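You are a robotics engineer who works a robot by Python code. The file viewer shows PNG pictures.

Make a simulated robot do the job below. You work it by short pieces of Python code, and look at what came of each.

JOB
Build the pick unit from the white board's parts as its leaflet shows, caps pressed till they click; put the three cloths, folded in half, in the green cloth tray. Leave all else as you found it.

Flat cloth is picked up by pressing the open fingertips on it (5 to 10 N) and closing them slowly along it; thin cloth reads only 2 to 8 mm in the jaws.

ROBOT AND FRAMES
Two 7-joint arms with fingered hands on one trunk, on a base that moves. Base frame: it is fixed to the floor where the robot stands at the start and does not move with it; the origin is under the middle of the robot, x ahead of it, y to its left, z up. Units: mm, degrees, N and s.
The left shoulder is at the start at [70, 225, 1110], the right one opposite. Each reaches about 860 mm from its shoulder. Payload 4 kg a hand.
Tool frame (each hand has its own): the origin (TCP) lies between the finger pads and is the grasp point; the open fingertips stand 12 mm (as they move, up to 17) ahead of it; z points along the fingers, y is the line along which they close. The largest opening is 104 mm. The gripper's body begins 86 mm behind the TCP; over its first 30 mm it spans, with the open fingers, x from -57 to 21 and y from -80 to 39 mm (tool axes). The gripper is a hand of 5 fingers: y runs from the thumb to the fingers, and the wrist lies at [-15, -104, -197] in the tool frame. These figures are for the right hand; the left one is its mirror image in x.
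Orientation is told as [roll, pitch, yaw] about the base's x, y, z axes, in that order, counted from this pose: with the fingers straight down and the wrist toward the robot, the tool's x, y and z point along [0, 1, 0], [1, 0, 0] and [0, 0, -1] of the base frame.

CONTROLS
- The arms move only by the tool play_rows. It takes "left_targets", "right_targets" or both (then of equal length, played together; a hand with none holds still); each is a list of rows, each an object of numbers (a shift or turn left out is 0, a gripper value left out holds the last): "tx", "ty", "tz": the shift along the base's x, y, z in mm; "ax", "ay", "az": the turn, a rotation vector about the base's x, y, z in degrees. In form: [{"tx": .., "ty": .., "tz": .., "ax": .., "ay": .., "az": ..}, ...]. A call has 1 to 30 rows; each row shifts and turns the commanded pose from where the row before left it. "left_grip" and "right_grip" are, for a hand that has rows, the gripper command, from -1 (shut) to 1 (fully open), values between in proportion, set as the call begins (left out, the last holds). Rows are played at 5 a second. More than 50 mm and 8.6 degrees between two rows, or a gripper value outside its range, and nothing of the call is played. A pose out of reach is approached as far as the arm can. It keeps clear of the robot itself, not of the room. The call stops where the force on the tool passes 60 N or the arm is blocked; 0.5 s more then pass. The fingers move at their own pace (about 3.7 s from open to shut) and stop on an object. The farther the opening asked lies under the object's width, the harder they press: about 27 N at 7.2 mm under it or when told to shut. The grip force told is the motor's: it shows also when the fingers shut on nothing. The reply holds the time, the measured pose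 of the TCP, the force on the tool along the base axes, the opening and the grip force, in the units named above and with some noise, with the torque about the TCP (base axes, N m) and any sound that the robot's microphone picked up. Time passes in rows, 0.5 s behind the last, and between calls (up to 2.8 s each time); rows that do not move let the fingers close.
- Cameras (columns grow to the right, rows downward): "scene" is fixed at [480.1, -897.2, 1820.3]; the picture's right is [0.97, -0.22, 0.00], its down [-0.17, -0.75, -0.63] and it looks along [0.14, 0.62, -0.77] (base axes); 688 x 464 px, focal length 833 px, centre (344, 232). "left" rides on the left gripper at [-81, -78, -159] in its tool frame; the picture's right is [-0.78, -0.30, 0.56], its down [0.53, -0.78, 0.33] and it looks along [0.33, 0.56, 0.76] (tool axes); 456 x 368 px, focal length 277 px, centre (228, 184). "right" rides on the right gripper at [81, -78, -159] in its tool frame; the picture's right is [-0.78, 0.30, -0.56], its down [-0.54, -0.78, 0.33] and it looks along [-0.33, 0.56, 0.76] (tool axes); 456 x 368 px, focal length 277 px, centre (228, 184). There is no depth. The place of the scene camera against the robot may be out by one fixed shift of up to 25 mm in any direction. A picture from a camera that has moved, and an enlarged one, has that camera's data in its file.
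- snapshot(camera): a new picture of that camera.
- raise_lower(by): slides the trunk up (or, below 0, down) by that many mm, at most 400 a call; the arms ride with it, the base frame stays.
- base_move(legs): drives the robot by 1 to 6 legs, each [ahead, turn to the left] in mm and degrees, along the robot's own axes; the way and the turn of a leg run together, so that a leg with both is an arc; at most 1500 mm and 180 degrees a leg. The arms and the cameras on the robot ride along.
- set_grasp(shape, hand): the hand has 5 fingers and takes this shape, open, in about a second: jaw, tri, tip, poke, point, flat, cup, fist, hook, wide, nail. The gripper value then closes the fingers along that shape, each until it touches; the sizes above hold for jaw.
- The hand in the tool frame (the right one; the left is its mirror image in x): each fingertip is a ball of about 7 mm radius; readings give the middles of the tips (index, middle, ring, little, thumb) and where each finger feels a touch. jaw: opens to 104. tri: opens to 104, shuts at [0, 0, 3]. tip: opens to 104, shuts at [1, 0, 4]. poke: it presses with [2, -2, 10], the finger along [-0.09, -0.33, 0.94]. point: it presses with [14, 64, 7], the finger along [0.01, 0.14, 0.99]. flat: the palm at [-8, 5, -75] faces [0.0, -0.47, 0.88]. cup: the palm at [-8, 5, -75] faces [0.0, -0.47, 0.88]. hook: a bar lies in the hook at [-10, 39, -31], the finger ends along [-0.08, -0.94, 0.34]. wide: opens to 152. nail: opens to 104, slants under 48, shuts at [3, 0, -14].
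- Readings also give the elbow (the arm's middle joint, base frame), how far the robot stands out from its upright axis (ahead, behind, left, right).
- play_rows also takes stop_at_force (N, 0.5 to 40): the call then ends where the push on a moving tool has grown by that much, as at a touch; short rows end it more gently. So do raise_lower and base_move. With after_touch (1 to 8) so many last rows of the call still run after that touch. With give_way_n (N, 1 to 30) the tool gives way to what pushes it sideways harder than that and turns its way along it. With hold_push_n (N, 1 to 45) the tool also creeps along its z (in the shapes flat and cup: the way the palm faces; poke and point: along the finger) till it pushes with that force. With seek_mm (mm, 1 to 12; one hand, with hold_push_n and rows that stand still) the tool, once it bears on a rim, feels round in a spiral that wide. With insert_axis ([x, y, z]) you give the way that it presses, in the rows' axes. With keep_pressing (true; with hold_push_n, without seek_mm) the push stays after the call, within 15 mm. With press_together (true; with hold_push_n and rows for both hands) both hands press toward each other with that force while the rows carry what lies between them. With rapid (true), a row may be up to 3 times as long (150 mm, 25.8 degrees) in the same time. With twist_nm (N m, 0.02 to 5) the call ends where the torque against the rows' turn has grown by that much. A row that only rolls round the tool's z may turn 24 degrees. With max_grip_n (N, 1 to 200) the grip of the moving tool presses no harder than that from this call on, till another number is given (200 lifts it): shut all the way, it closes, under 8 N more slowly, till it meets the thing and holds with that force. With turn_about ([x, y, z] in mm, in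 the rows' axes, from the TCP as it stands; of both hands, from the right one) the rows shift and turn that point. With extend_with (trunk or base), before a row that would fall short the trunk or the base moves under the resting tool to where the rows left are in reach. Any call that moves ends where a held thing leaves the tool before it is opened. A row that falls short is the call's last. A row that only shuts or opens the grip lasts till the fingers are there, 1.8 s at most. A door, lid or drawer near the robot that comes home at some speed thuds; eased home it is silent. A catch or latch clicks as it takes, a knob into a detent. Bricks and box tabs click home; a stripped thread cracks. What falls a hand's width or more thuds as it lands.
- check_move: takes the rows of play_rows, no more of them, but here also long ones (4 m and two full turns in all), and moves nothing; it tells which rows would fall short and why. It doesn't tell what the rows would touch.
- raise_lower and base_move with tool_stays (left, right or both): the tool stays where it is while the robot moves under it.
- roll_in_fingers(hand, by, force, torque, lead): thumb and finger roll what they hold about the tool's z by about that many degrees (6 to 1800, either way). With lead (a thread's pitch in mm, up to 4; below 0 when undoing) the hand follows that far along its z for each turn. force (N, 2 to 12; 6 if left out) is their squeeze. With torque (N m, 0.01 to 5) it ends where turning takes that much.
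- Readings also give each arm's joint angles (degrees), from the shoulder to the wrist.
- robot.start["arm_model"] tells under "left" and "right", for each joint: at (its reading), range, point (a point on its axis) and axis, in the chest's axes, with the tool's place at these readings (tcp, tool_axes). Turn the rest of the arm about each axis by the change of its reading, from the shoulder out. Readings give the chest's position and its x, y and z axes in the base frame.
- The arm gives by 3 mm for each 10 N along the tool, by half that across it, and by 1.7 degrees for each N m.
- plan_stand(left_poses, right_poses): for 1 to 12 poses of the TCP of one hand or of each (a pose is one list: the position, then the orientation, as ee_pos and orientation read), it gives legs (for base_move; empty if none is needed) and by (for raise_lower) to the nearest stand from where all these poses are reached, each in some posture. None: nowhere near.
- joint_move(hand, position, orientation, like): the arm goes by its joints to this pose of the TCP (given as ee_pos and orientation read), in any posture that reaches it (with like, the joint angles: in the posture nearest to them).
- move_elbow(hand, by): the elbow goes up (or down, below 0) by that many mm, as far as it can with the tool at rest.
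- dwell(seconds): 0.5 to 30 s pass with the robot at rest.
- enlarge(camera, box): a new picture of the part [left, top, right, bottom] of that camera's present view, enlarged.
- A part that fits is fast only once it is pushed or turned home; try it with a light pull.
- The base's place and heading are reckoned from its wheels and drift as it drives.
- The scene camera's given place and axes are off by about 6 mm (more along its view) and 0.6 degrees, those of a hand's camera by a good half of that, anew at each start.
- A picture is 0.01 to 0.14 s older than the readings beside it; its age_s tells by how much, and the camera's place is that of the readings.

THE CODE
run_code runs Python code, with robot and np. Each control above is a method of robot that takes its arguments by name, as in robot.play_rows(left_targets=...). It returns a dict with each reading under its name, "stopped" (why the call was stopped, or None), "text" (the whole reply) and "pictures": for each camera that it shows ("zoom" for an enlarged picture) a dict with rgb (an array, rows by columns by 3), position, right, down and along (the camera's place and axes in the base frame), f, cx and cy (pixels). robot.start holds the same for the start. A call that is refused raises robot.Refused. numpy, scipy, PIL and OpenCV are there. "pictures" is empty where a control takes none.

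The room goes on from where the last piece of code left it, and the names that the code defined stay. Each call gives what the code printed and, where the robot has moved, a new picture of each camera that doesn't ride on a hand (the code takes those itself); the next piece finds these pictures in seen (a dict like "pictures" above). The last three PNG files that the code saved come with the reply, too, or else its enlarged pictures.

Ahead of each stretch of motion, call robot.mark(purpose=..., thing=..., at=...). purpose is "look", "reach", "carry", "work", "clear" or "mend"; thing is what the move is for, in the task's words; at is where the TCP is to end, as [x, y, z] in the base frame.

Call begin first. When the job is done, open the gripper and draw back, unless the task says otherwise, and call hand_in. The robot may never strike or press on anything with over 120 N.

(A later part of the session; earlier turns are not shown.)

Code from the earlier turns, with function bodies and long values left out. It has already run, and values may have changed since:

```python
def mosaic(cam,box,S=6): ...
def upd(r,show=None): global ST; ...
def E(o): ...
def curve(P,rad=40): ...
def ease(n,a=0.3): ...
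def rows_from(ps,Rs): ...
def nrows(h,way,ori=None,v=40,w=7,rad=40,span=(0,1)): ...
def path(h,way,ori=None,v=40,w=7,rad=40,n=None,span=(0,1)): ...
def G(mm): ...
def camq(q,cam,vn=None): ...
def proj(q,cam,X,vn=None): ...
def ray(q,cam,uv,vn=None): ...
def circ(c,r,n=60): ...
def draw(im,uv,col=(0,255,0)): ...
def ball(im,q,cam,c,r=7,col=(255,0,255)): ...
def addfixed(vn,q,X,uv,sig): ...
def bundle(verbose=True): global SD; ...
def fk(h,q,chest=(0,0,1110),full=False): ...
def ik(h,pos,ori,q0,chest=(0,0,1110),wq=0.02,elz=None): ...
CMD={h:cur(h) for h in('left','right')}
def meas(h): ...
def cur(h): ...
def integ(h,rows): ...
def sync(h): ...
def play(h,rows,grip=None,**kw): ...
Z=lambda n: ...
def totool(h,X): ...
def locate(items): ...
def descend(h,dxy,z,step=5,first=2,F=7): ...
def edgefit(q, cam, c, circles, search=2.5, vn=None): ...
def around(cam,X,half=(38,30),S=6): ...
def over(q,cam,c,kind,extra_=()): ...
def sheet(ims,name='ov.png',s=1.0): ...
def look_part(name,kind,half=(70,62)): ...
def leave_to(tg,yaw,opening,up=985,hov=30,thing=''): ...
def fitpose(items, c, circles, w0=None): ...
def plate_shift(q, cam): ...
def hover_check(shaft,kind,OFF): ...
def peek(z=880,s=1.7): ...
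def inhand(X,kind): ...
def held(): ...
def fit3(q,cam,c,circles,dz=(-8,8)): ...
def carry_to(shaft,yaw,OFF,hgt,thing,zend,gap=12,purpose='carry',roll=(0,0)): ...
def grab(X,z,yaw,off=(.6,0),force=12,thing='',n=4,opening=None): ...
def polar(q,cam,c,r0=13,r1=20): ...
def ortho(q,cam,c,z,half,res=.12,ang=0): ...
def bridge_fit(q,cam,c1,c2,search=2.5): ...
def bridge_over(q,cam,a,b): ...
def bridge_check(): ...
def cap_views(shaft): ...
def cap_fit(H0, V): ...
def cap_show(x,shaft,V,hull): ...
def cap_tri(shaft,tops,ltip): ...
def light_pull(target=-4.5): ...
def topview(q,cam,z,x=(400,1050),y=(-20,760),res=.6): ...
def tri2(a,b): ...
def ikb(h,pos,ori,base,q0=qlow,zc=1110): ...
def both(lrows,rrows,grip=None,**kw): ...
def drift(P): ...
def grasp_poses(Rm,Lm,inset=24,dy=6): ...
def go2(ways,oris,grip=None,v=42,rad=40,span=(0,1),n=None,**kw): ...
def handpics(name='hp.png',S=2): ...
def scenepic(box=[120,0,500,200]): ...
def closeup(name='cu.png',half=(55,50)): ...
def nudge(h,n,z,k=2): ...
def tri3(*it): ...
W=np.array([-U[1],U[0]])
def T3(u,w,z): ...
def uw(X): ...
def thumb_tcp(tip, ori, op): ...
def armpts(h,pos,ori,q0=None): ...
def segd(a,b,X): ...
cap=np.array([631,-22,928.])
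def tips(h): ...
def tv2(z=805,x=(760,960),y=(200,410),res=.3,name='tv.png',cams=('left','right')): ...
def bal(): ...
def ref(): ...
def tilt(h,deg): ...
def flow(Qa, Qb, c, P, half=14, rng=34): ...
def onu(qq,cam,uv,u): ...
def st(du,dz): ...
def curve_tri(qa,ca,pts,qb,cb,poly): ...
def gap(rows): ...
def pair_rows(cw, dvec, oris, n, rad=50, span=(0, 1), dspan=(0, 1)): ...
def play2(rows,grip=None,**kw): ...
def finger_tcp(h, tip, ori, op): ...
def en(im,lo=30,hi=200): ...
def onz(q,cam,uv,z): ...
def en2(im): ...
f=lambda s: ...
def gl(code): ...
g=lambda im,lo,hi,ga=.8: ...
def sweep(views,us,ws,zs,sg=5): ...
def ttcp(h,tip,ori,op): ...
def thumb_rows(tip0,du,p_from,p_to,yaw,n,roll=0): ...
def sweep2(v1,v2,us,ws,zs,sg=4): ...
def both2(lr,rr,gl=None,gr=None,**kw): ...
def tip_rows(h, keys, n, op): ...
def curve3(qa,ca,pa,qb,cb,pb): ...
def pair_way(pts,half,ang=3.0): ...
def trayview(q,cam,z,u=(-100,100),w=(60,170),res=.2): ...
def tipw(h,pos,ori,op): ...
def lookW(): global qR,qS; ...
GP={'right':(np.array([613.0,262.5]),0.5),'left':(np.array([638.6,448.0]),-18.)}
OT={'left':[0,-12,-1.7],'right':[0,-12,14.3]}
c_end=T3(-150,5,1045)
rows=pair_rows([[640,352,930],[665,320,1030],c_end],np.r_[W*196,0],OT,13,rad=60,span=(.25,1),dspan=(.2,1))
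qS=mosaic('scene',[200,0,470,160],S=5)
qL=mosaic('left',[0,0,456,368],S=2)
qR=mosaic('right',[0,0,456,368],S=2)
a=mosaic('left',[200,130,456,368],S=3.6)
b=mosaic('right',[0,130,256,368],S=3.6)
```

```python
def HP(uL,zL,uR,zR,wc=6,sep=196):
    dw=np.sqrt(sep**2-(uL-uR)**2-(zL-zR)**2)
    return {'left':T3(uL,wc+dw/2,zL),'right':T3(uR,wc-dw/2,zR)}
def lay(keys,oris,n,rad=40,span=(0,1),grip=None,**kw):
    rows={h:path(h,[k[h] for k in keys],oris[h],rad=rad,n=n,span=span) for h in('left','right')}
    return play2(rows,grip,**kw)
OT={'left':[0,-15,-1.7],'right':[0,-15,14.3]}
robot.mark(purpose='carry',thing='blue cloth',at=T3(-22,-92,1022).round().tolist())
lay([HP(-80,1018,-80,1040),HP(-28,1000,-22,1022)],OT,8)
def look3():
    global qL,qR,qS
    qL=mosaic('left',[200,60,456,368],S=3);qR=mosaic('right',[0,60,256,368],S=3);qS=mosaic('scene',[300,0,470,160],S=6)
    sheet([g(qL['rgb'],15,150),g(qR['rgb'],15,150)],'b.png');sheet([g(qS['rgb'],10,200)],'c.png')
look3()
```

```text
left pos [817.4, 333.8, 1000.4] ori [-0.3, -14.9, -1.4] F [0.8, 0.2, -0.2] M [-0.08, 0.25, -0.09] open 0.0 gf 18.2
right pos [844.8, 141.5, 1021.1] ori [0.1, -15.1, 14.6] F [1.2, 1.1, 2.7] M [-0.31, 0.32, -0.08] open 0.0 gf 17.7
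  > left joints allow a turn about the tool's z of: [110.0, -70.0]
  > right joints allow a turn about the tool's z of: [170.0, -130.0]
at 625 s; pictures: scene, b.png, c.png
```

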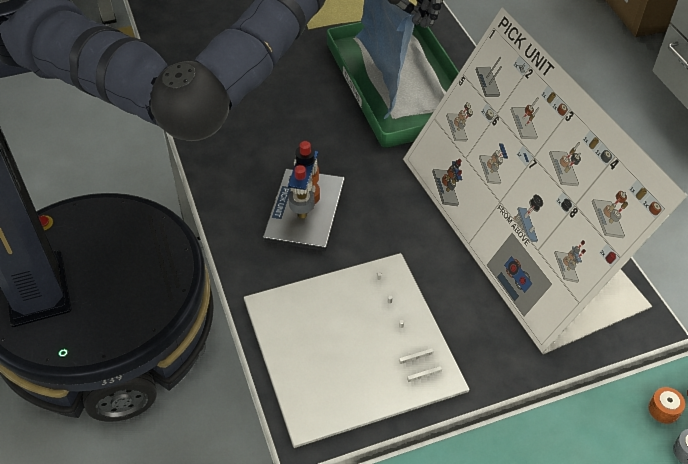

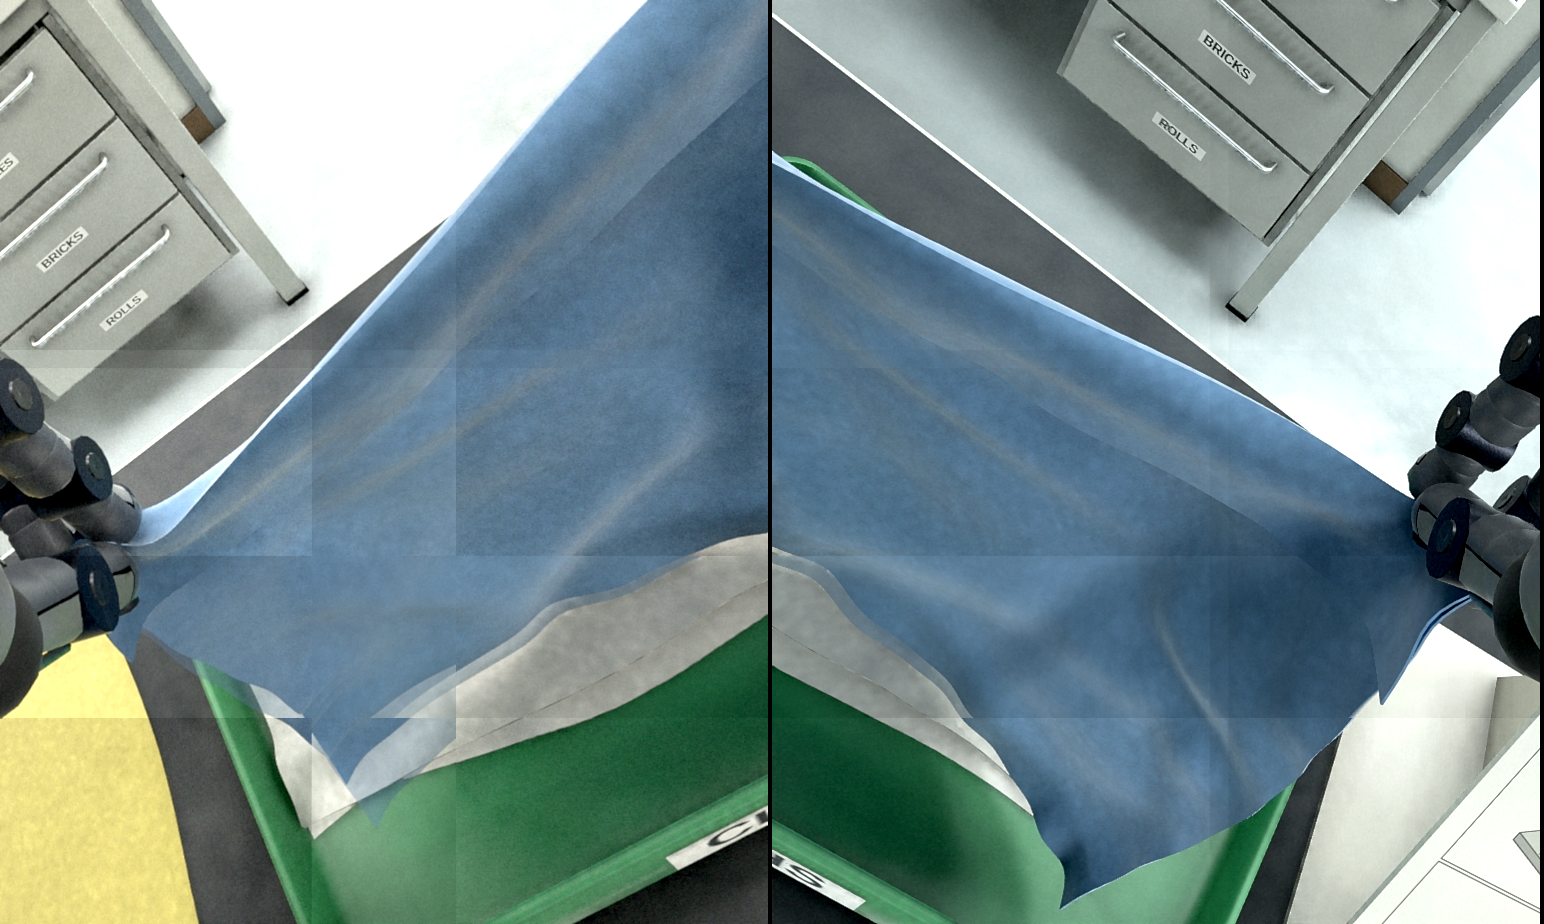

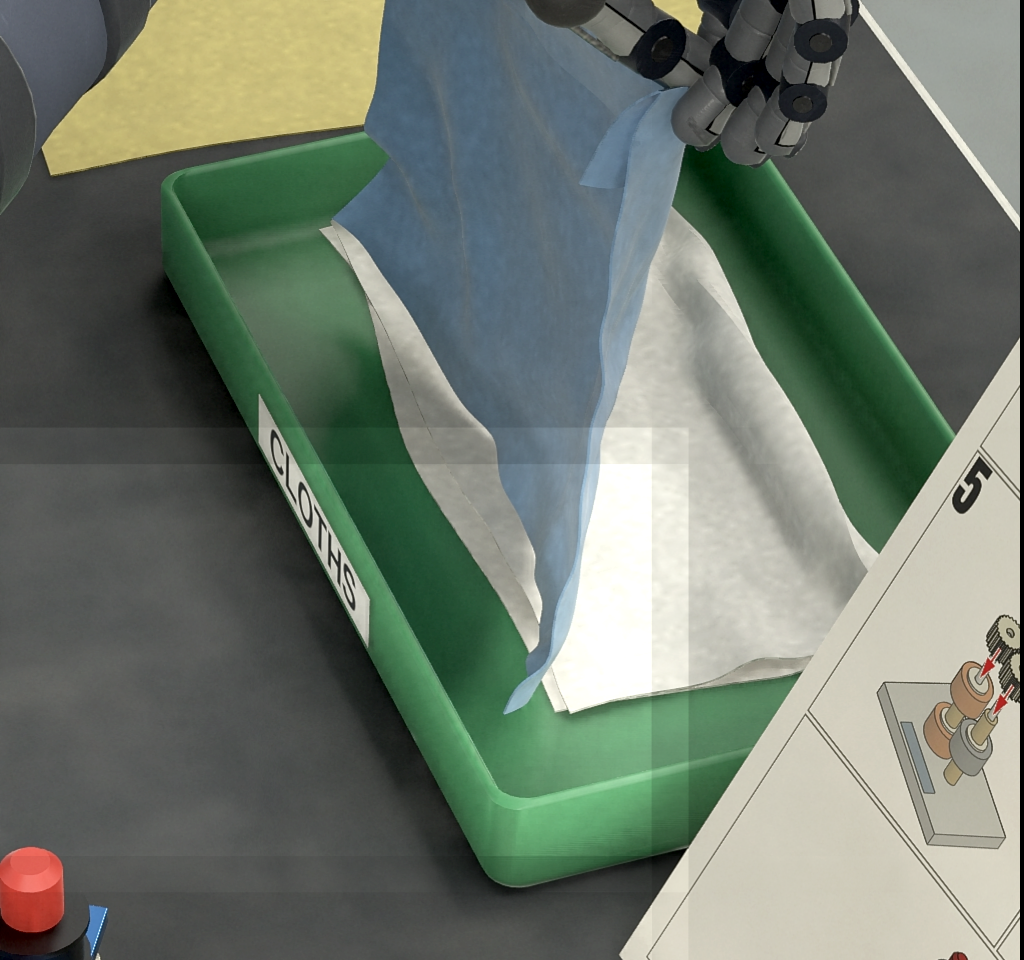

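```python
look3()
sheet([trayview(qL,'left',825,w=(-160,170),res=.5),trayview(qR,'right',825,w=(-160,170),res=.5),trayview(qS,'scene',825,w=(-160,170),res=.5)],'a.png')
```

```text
at 625 s; pictures: b.png, c.png, a.png
```

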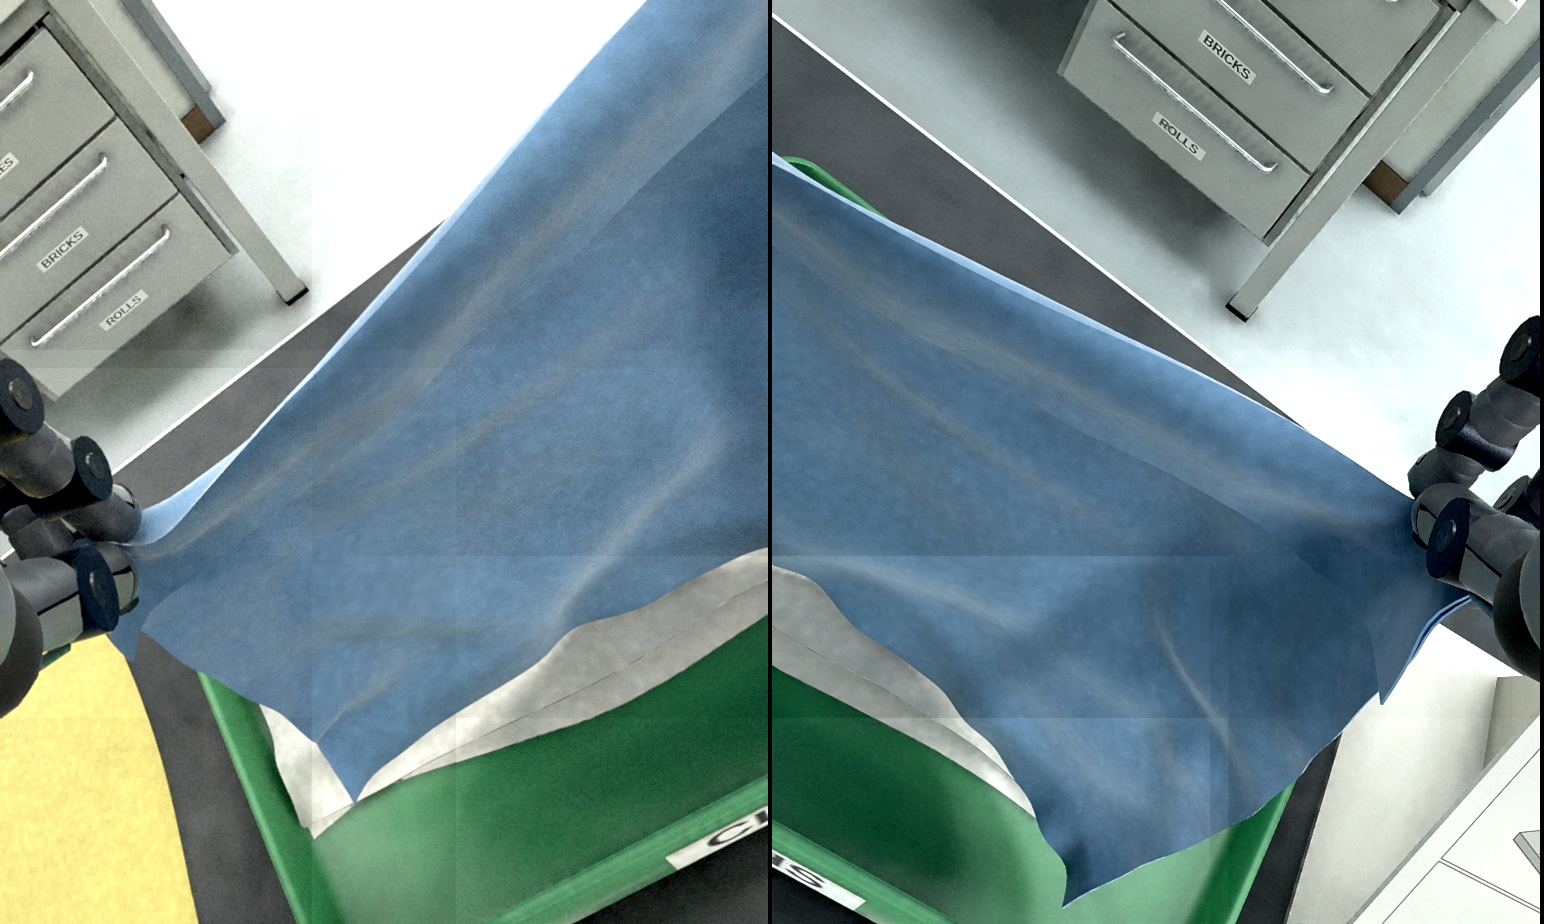

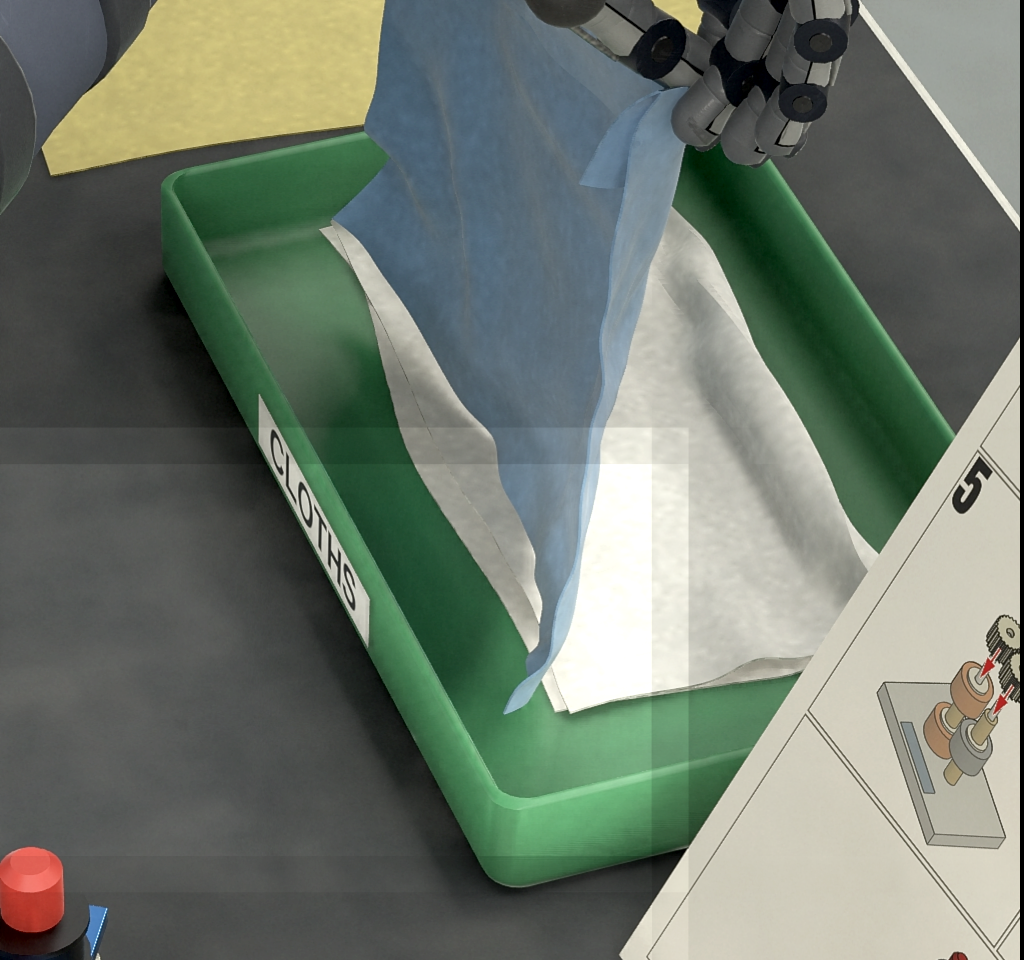

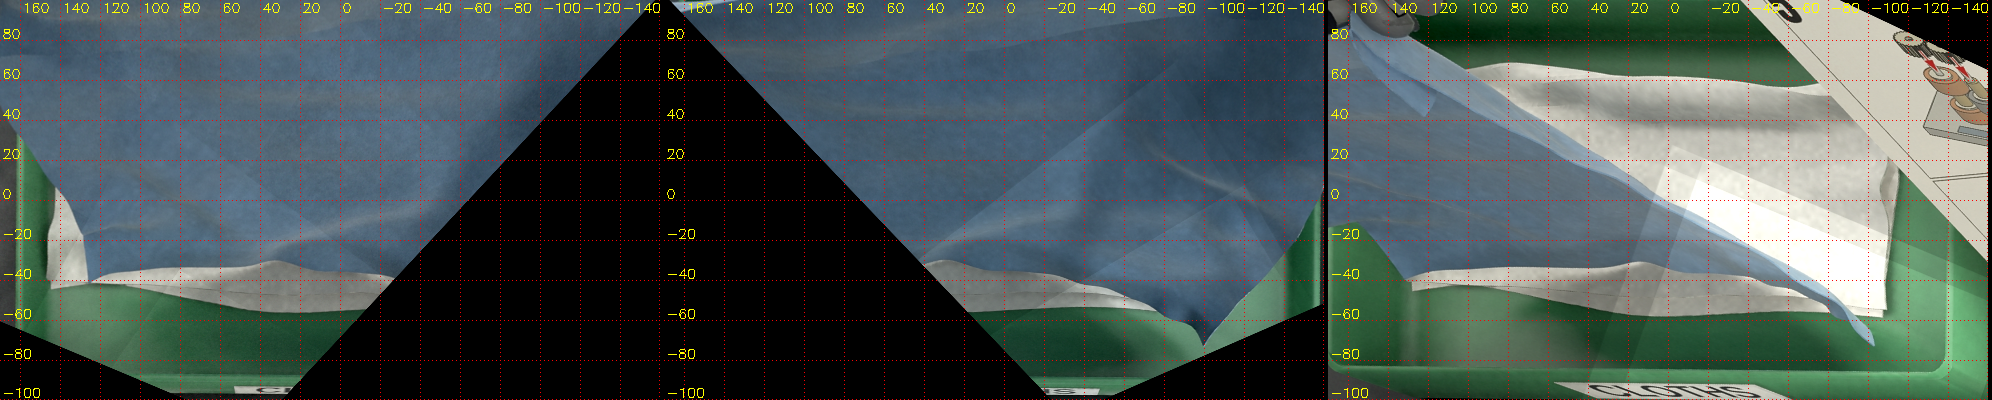

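```python
robot.mark(purpose='work',thing='blue cloth',at=T3(58,-92,890).round().tolist())
OT={'left':[0,-18,-1.7],'right':[0,-15,13.5]}
lay([HP(-52,996,-40,1018),HP(-50,980,-40,1003),HP(-20,955,-14,979),HP(30,908,26,936),HP(68,872,58,893)],OT,15,rad=20)
look3()
sheet([trayview(qL,'left',810,w=(-160,170),res=.5),trayview(qR,'right',810,w=(-160,170),res=.5),trayview(qS,'scene',810,w=(-160,170),res=.5)],'a.png')
```

```text
left pos [912.8, 344.3, 872.1] ori [0.1, -18.0, -1.6] F [1.0, 0.3, -0.5] M [-0.08, 0.22, -0.17] open 0.0 gf 18.3
right pos [923.7, 149.6, 892.1] ori [0.2, -14.9, 13.6] F [0.7, 1.4, 0.8] M [-0.14, 0.25, -0.05] open 0.0 gf 18.2
  > left joints allow a turn about the tool's z of: [40.0, -40.0]
  > right joints allow a turn about the tool's z of: [120.0, -10.0]
at 629 s; pictures: scene, b.png, c.png, a.png
```

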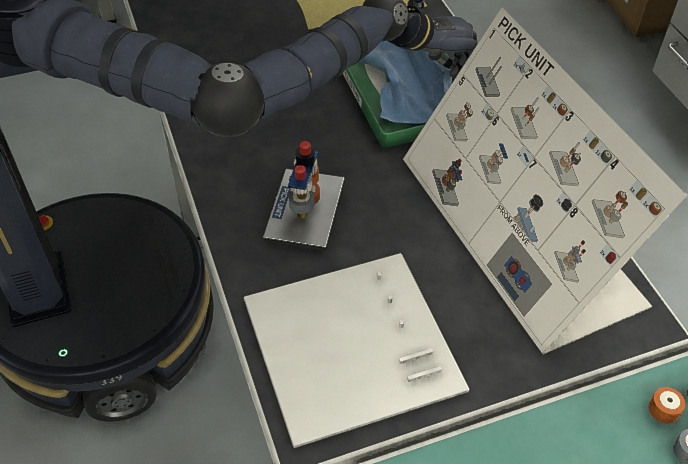

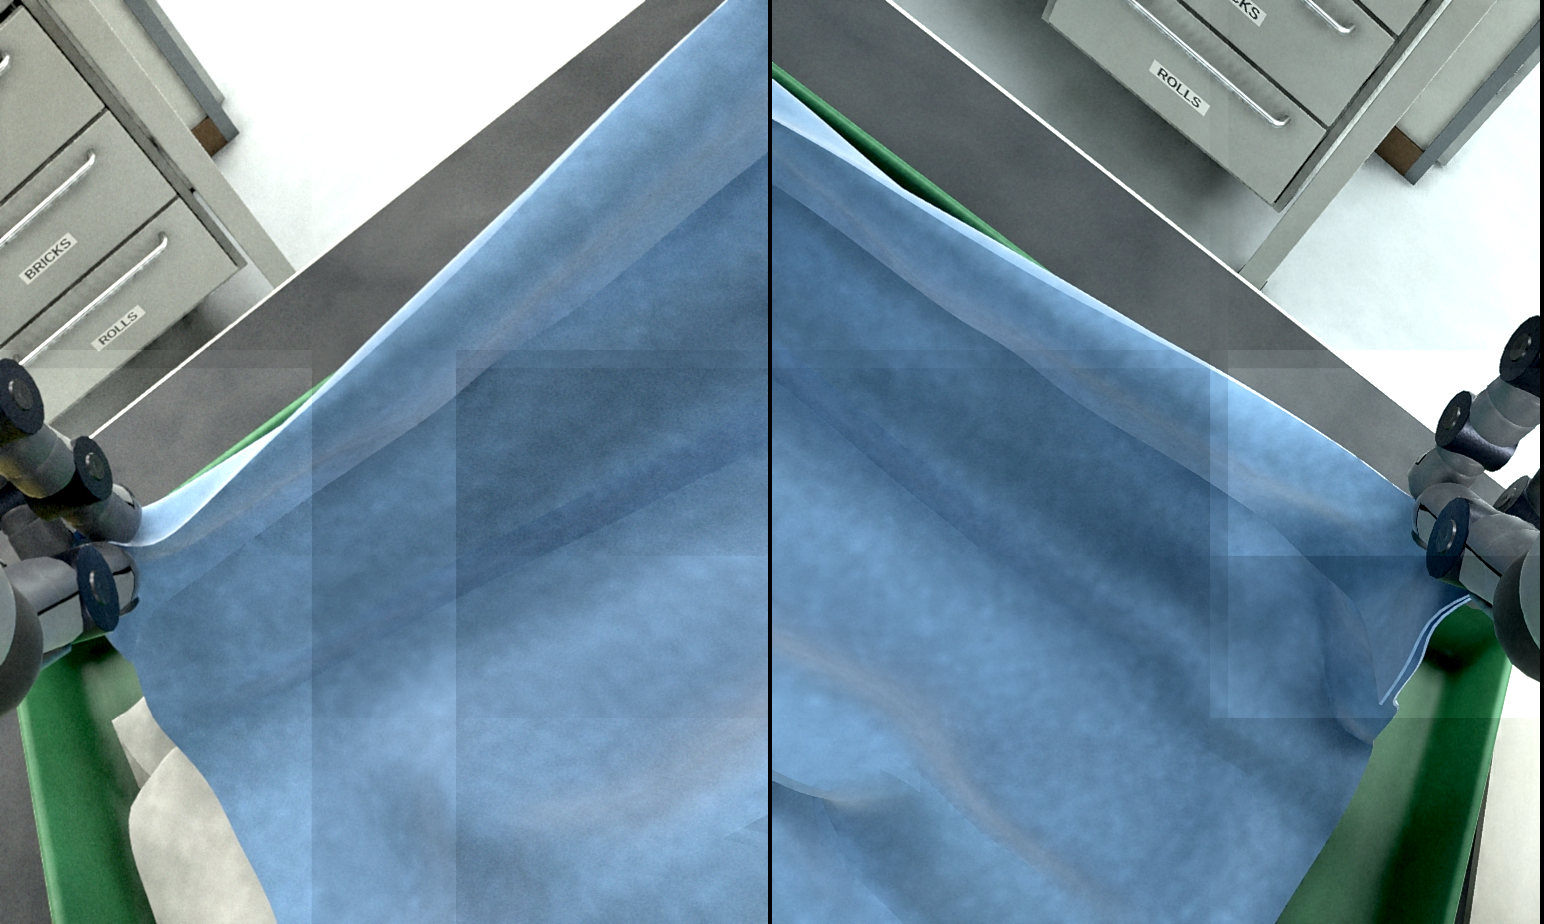

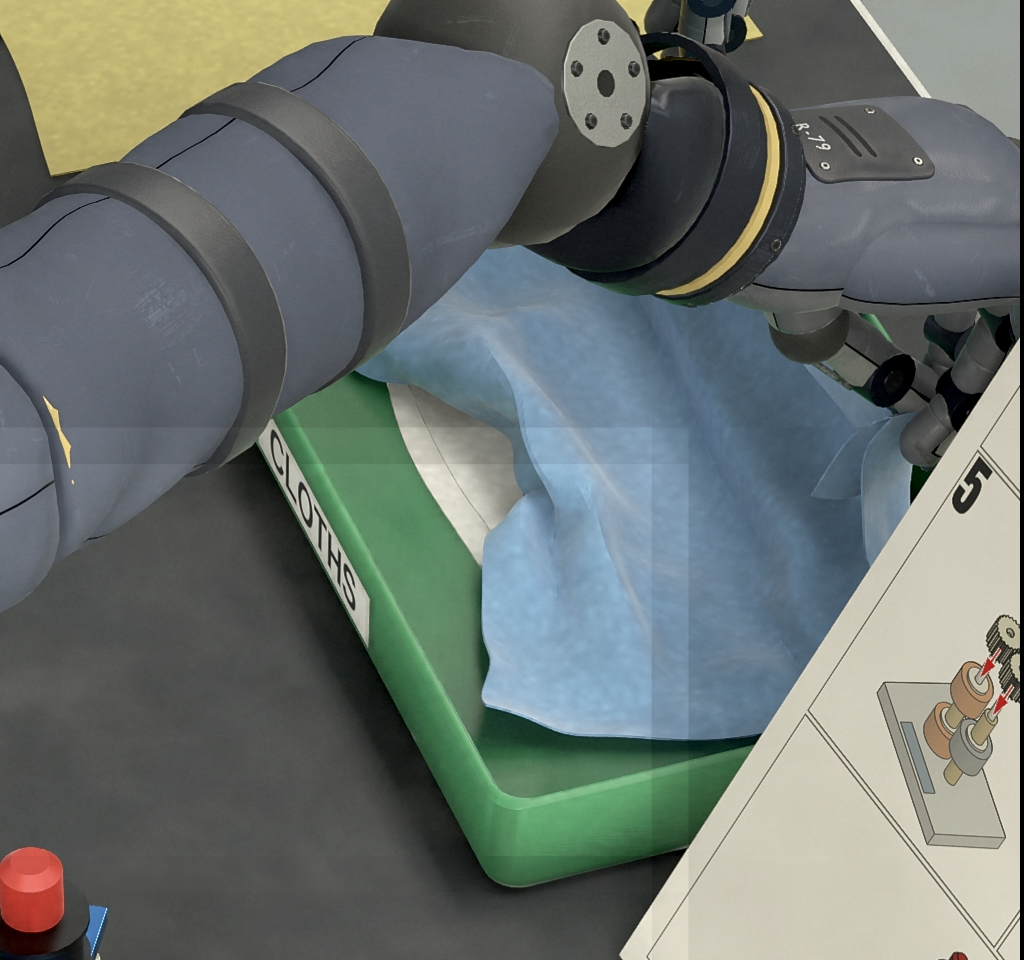

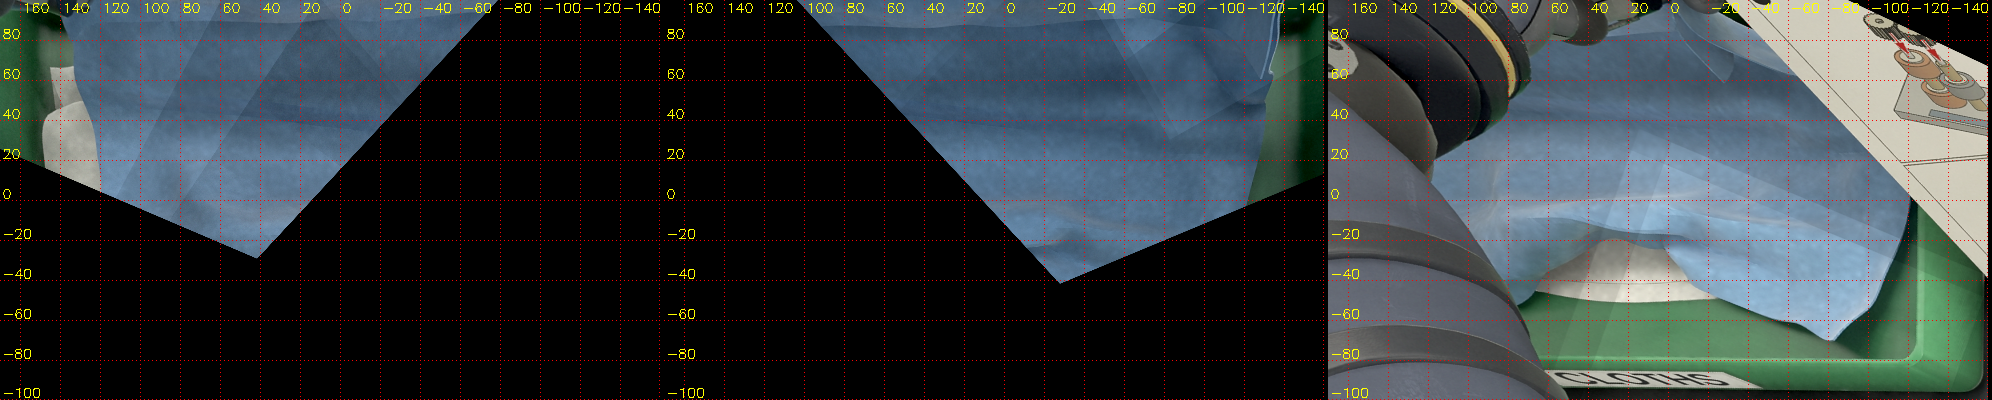

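```python
robot.mark(purpose='mend',thing='blue cloth',at=T3(-125,-92,1000).round().tolist())
OT={'left':[0,-15,-1.7],'right':[0,-15,13.5]}
lay([HP(20,935,15,957),HP(-35,1025,-30,1047),HP(-150,1032,-145,1054),HP(-165,995,-160,1017),HP(-112,974,-106,996)],OT,20,rad=35)
look3()
```

```text
left pos [734.5, 324.8, 973.7] ori [0.1, -15.2, -1.8] F [0.5, -1.2, -0.1] M [-0.05, 0.2, 0.11] open 0.0 gf 18.6
right pos [760.7, 131.8, 996.3] ori [0.0, -15.2, 13.7] F [-1.9, 0.2, -0.2] M [0.04, -0.23, -0.09] open 0.0 gf 17.3
  > left joints allow a turn about the tool's z of: [180.0, -100.0]
  > right joints allow a turn about the tool's z of: [130.0, -200.0]
at 633 s; pictures: scene, b.png, c.png
```

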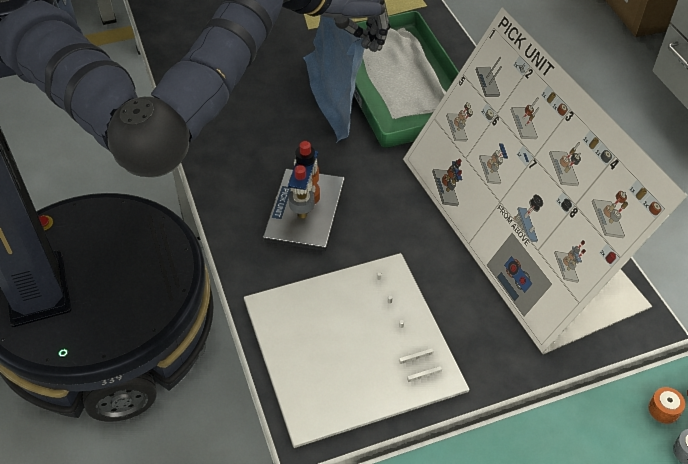

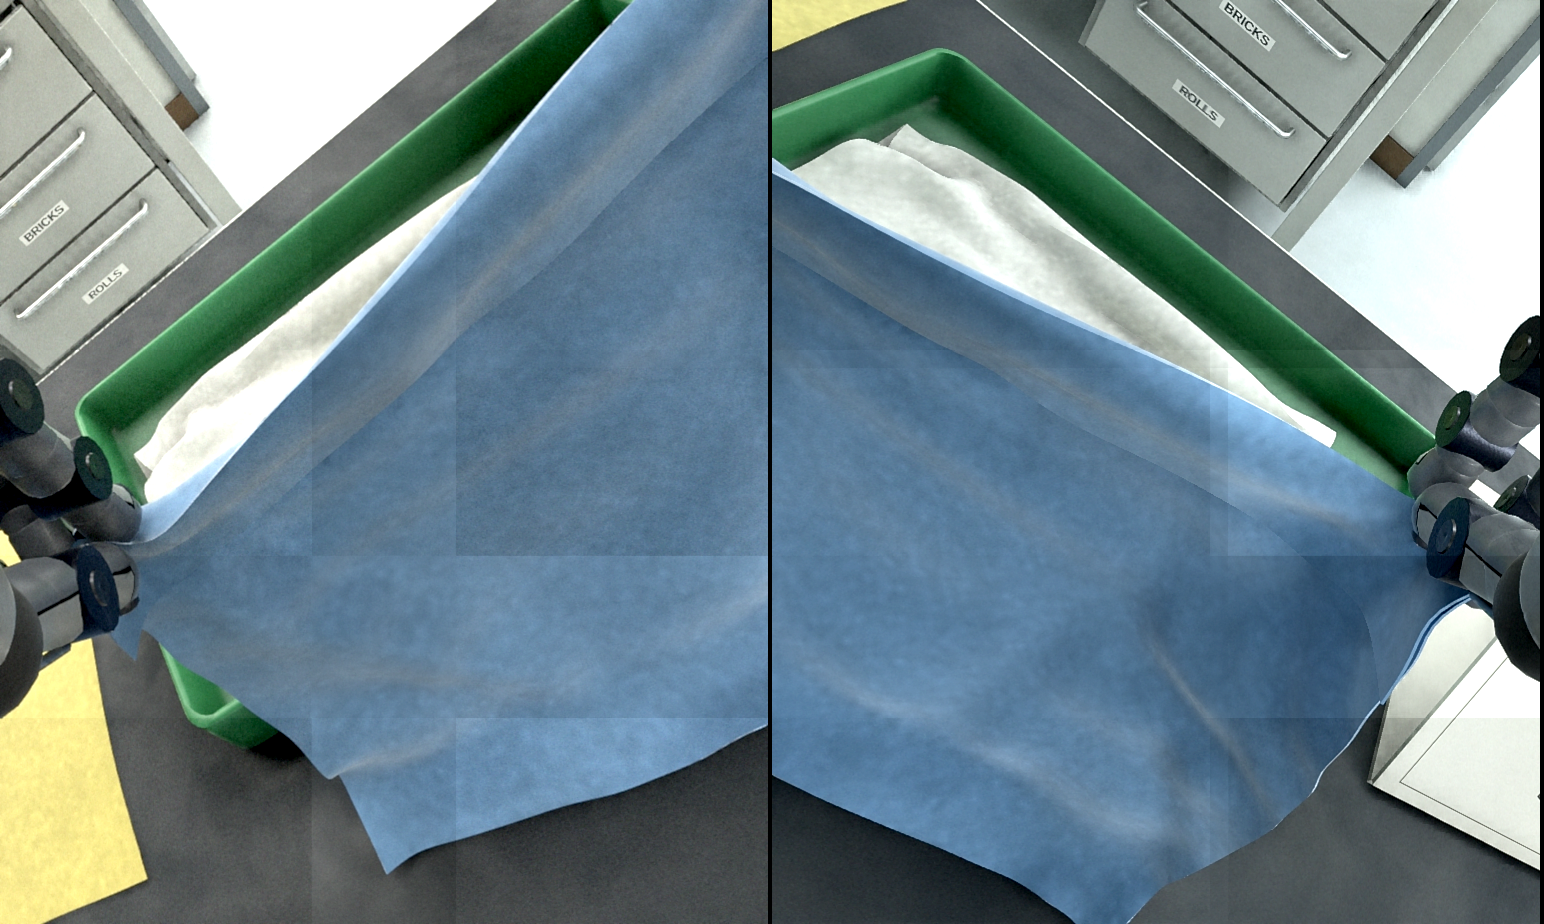

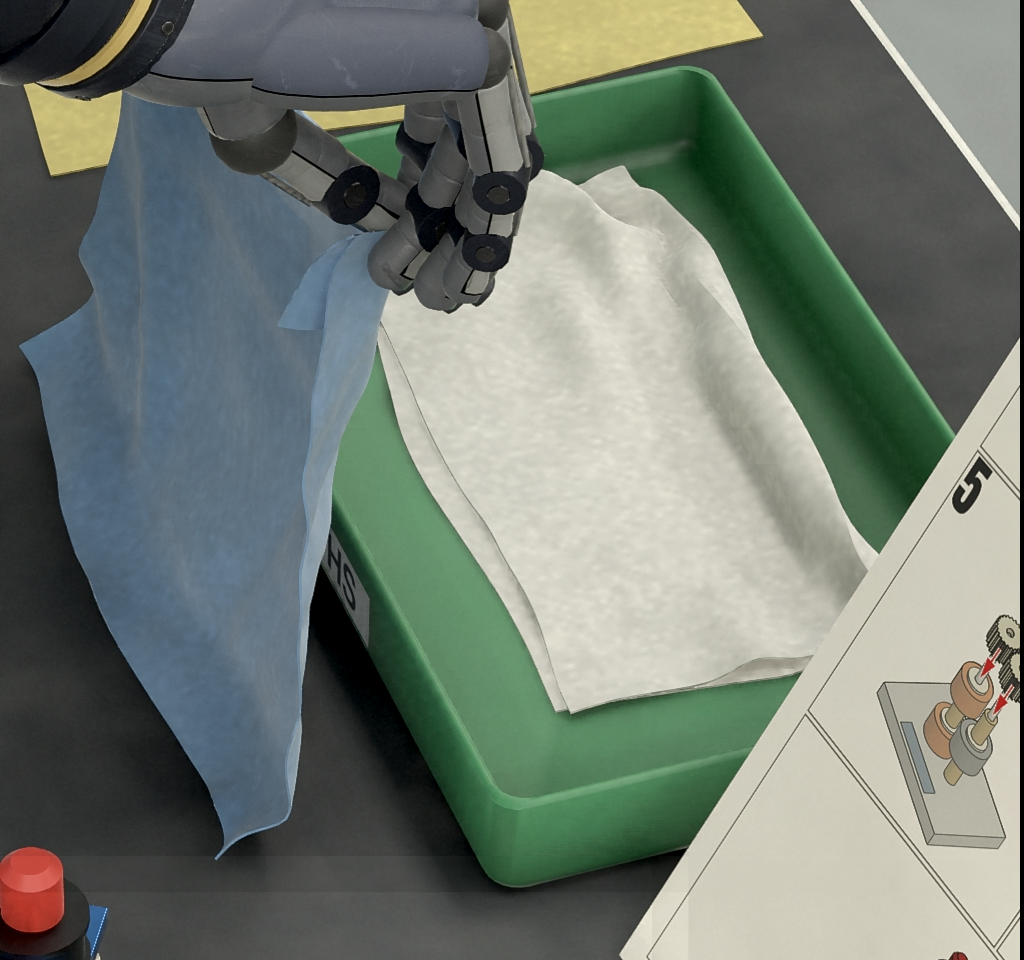

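```python
for p in [(20,346),(45,420),(60,500),(90,580),(140,680),(205,775),(216,859)]: print(uw(onz(qS,'scene',p,804)))
print(tri3((qL,'left',(387,873)),(qS,'scene',(20,346))))
for h in GP: print([np.r_[uw(x),x[2]].tolist() for x in tips(h)[[0,1,4]]])
```

```text
[-145.8  129.3]
[-149.7   91.9]
[-157.3   53.9]
[-160.3   15.6]
[-160.4  -31.9]
[-155.7  -77.2]
[-164.4 -111.4]
(array([696., 342., 807.]), [0.7, 0.7])
[[-94.9, -82.7, 994.6], [-110.0, -102.1, 993.6], [-105.4, -87.0, 997.9]]
[[-111.2, 96.7, 970.9], [-109.3, 113.8, 970.9], [-120.3, 105.3, 968.1]]
at 633 s; pictures: none, as the robot has not moved
```

```python
robot.mark(purpose='work',thing='blue cloth',at=T3(64,-92,897).round().tolist())
OT={'left':[0,-18,-1.7],'right':[0,-15,13.5]}
lay([HP(-70,974,-62,996),HP(-32,970,-22,992),HP(15,928,18,950),HP(68,872,62,897)],OT,16,rad=25)
look3()
sheet([trayview(qL,'left',810,w=(-160,170),res=.5),trayview(qR,'right',810,w=(-160,170),res=.5),trayview(qS,'scene',810,w=(-160,170),res=.5)],'a.png')
```

```text
left pos [911.7, 343.2, 871.8] ori [-0.1, -17.7, -1.9] F [1.3, -0.9, 0.2] M [-0.03, 0.21, 0.08] open 0.0 gf 18.1
right pos [928.2, 150.1, 897.0] ori [0.0, -15.1, 13.3] F [0.6, 0.4, 1.1] M [-0.09, 0.2, 0.05] open 0.0 gf 17.6
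  > left joints allow a turn about the tool's z of: [40.0, -40.0]
  > right joints allow a turn about the tool's z of: [120.0, -10.0]
at 637 s; pictures: scene, b.png, c.png, a.png
```

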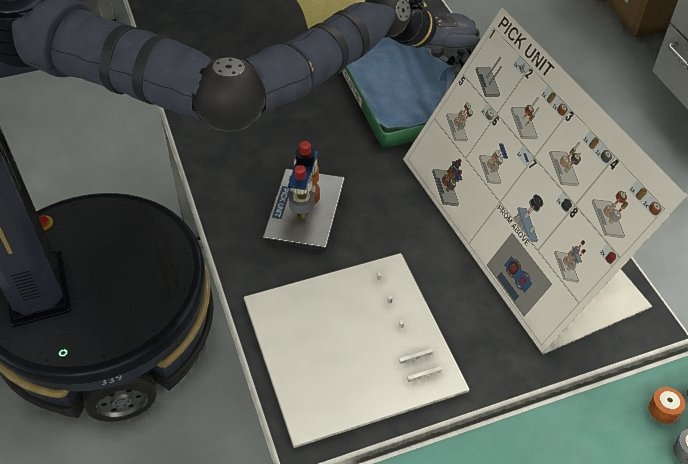

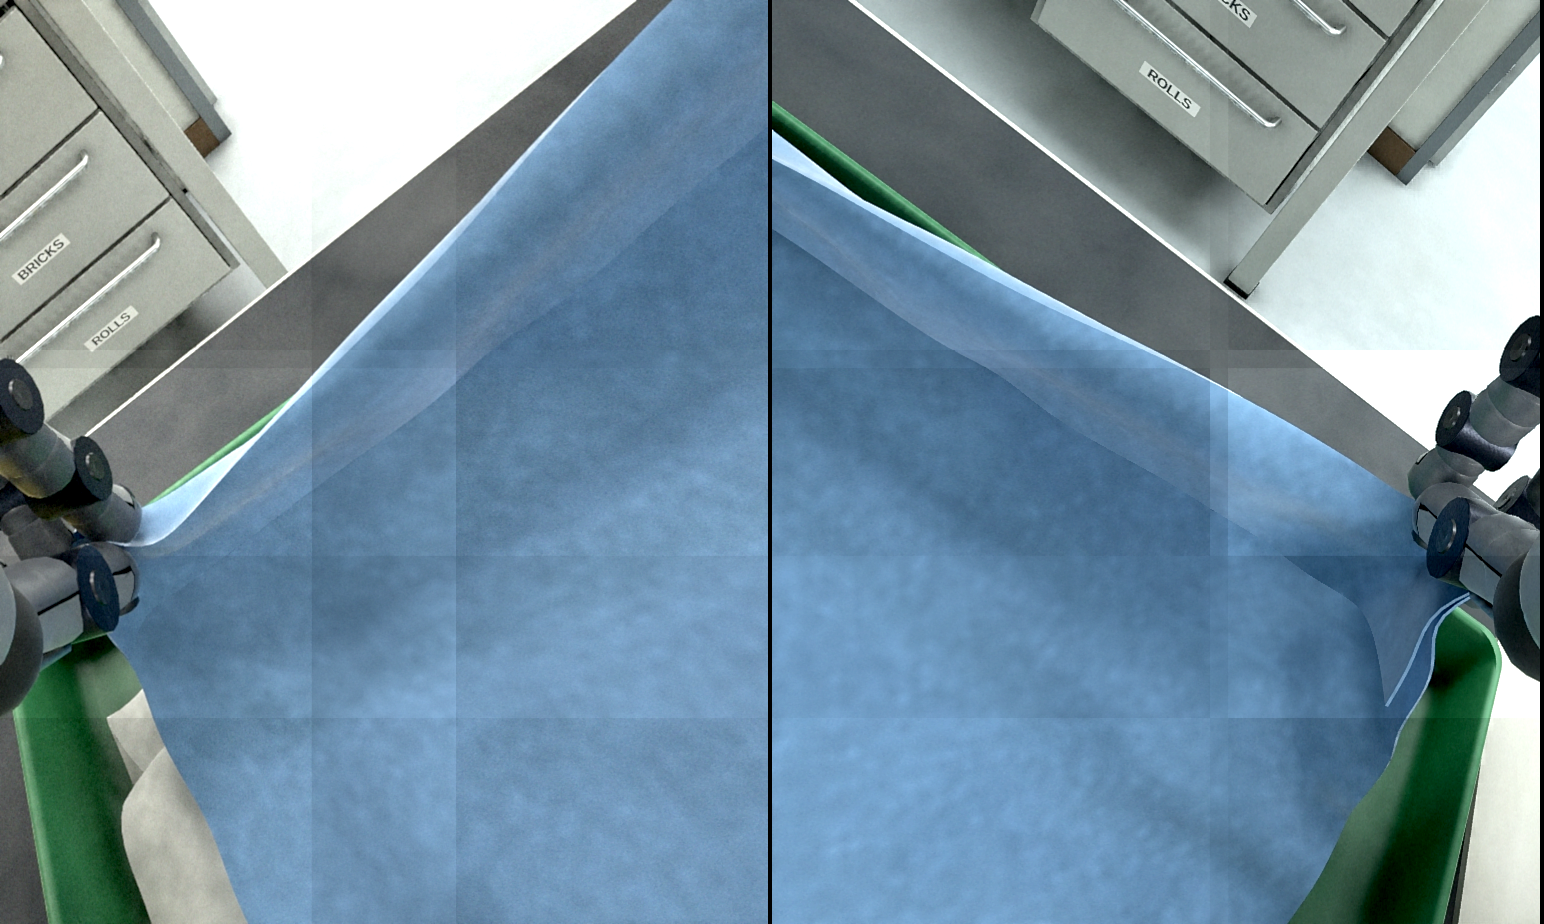

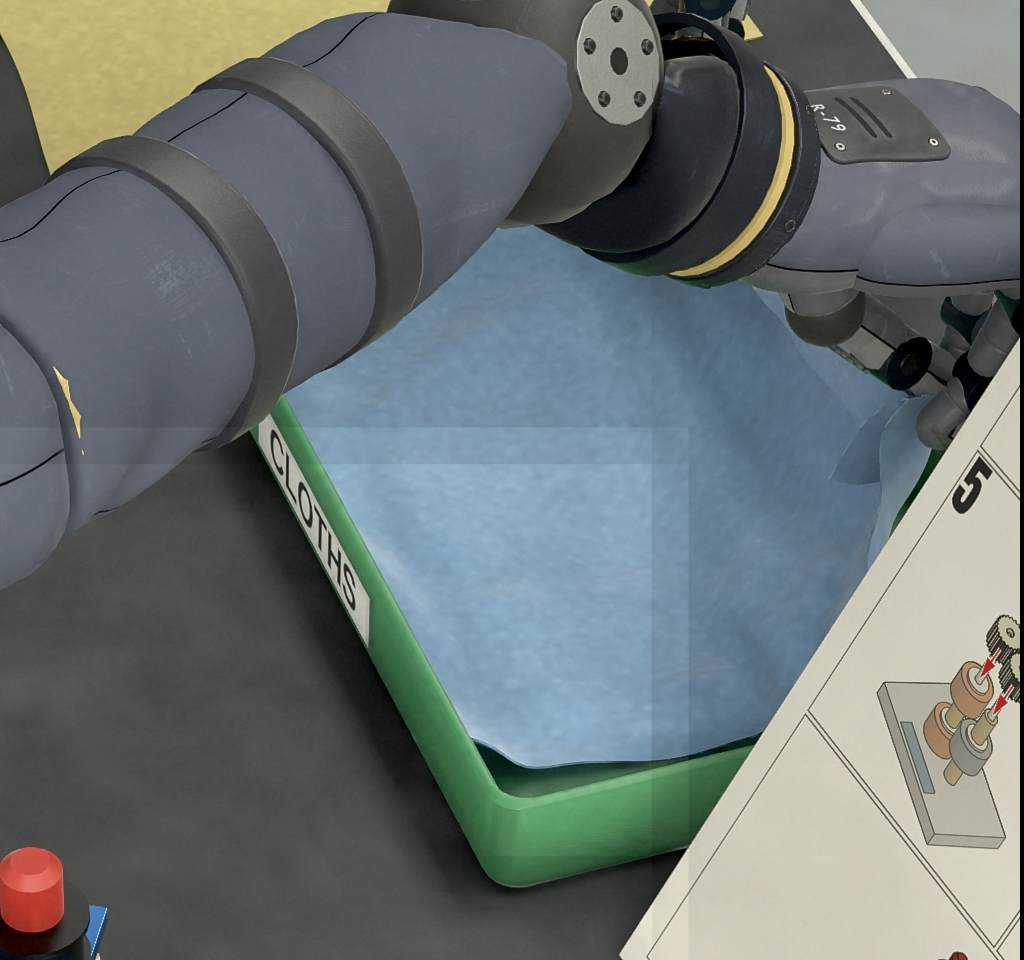

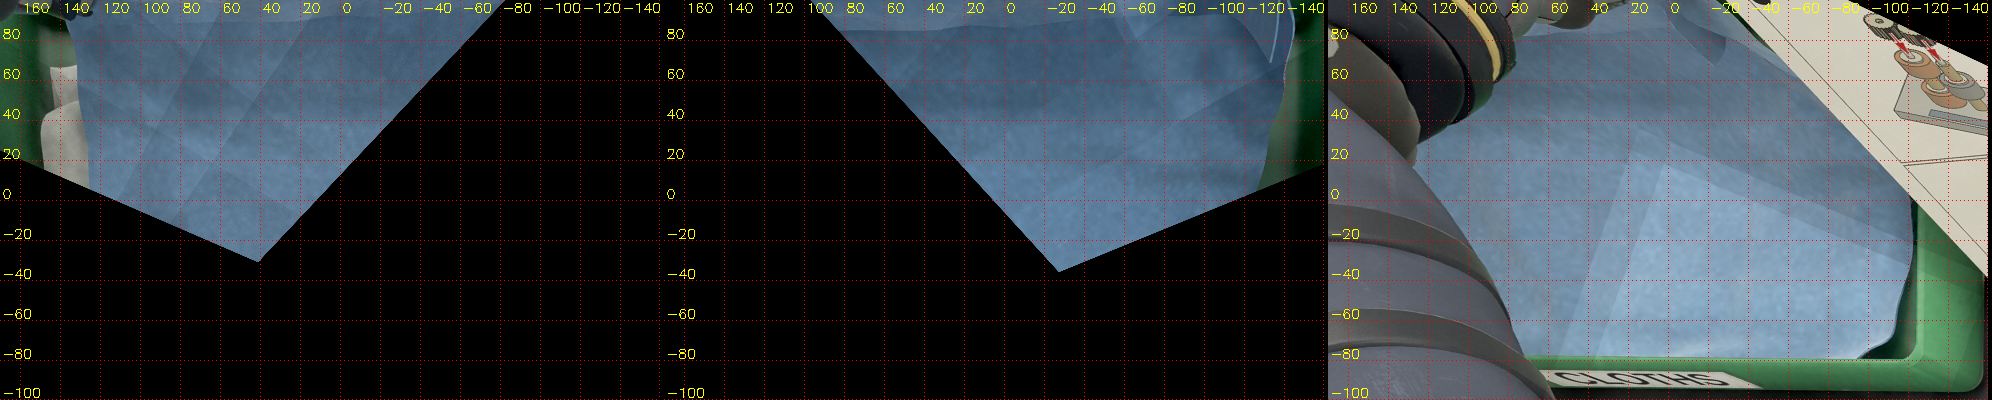

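```python
robot.mark(purpose='work',thing='blue cloth',at=T3(78,-92,910).round().tolist())
lay([HP(84,882,78,910)],OT,3)
qS=mosaic('scene',[300,0,470,160],S=6);sheet([g(qS['rgb'],10,200)],'c.png')
sheet([trayview(qS,'scene',808,w=(-160,170),res=.35)],'a.png')
```

```text
left pos [928.9, 345.3, 882.1] ori [-0.2, -18.2, -1.4] F [0.4, -0.6, -0.6] M [0.01, 0.14, 0.0] open 0.0 gf 18.3
right pos [944.0, 152.0, 910.2] ori [0.0, -14.9, 13.6] F [0.2, 0.7, 1.1] M [-0.08, 0.06, -0.1] open 0.0 gf 18.0
  > left joints allow a turn about the tool's z of: [30.0, -30.0]
  > right joints allow a turn about the tool's z of: [110.0, -10.0]
at 638 s; pictures: scene, c.png, a.png
```

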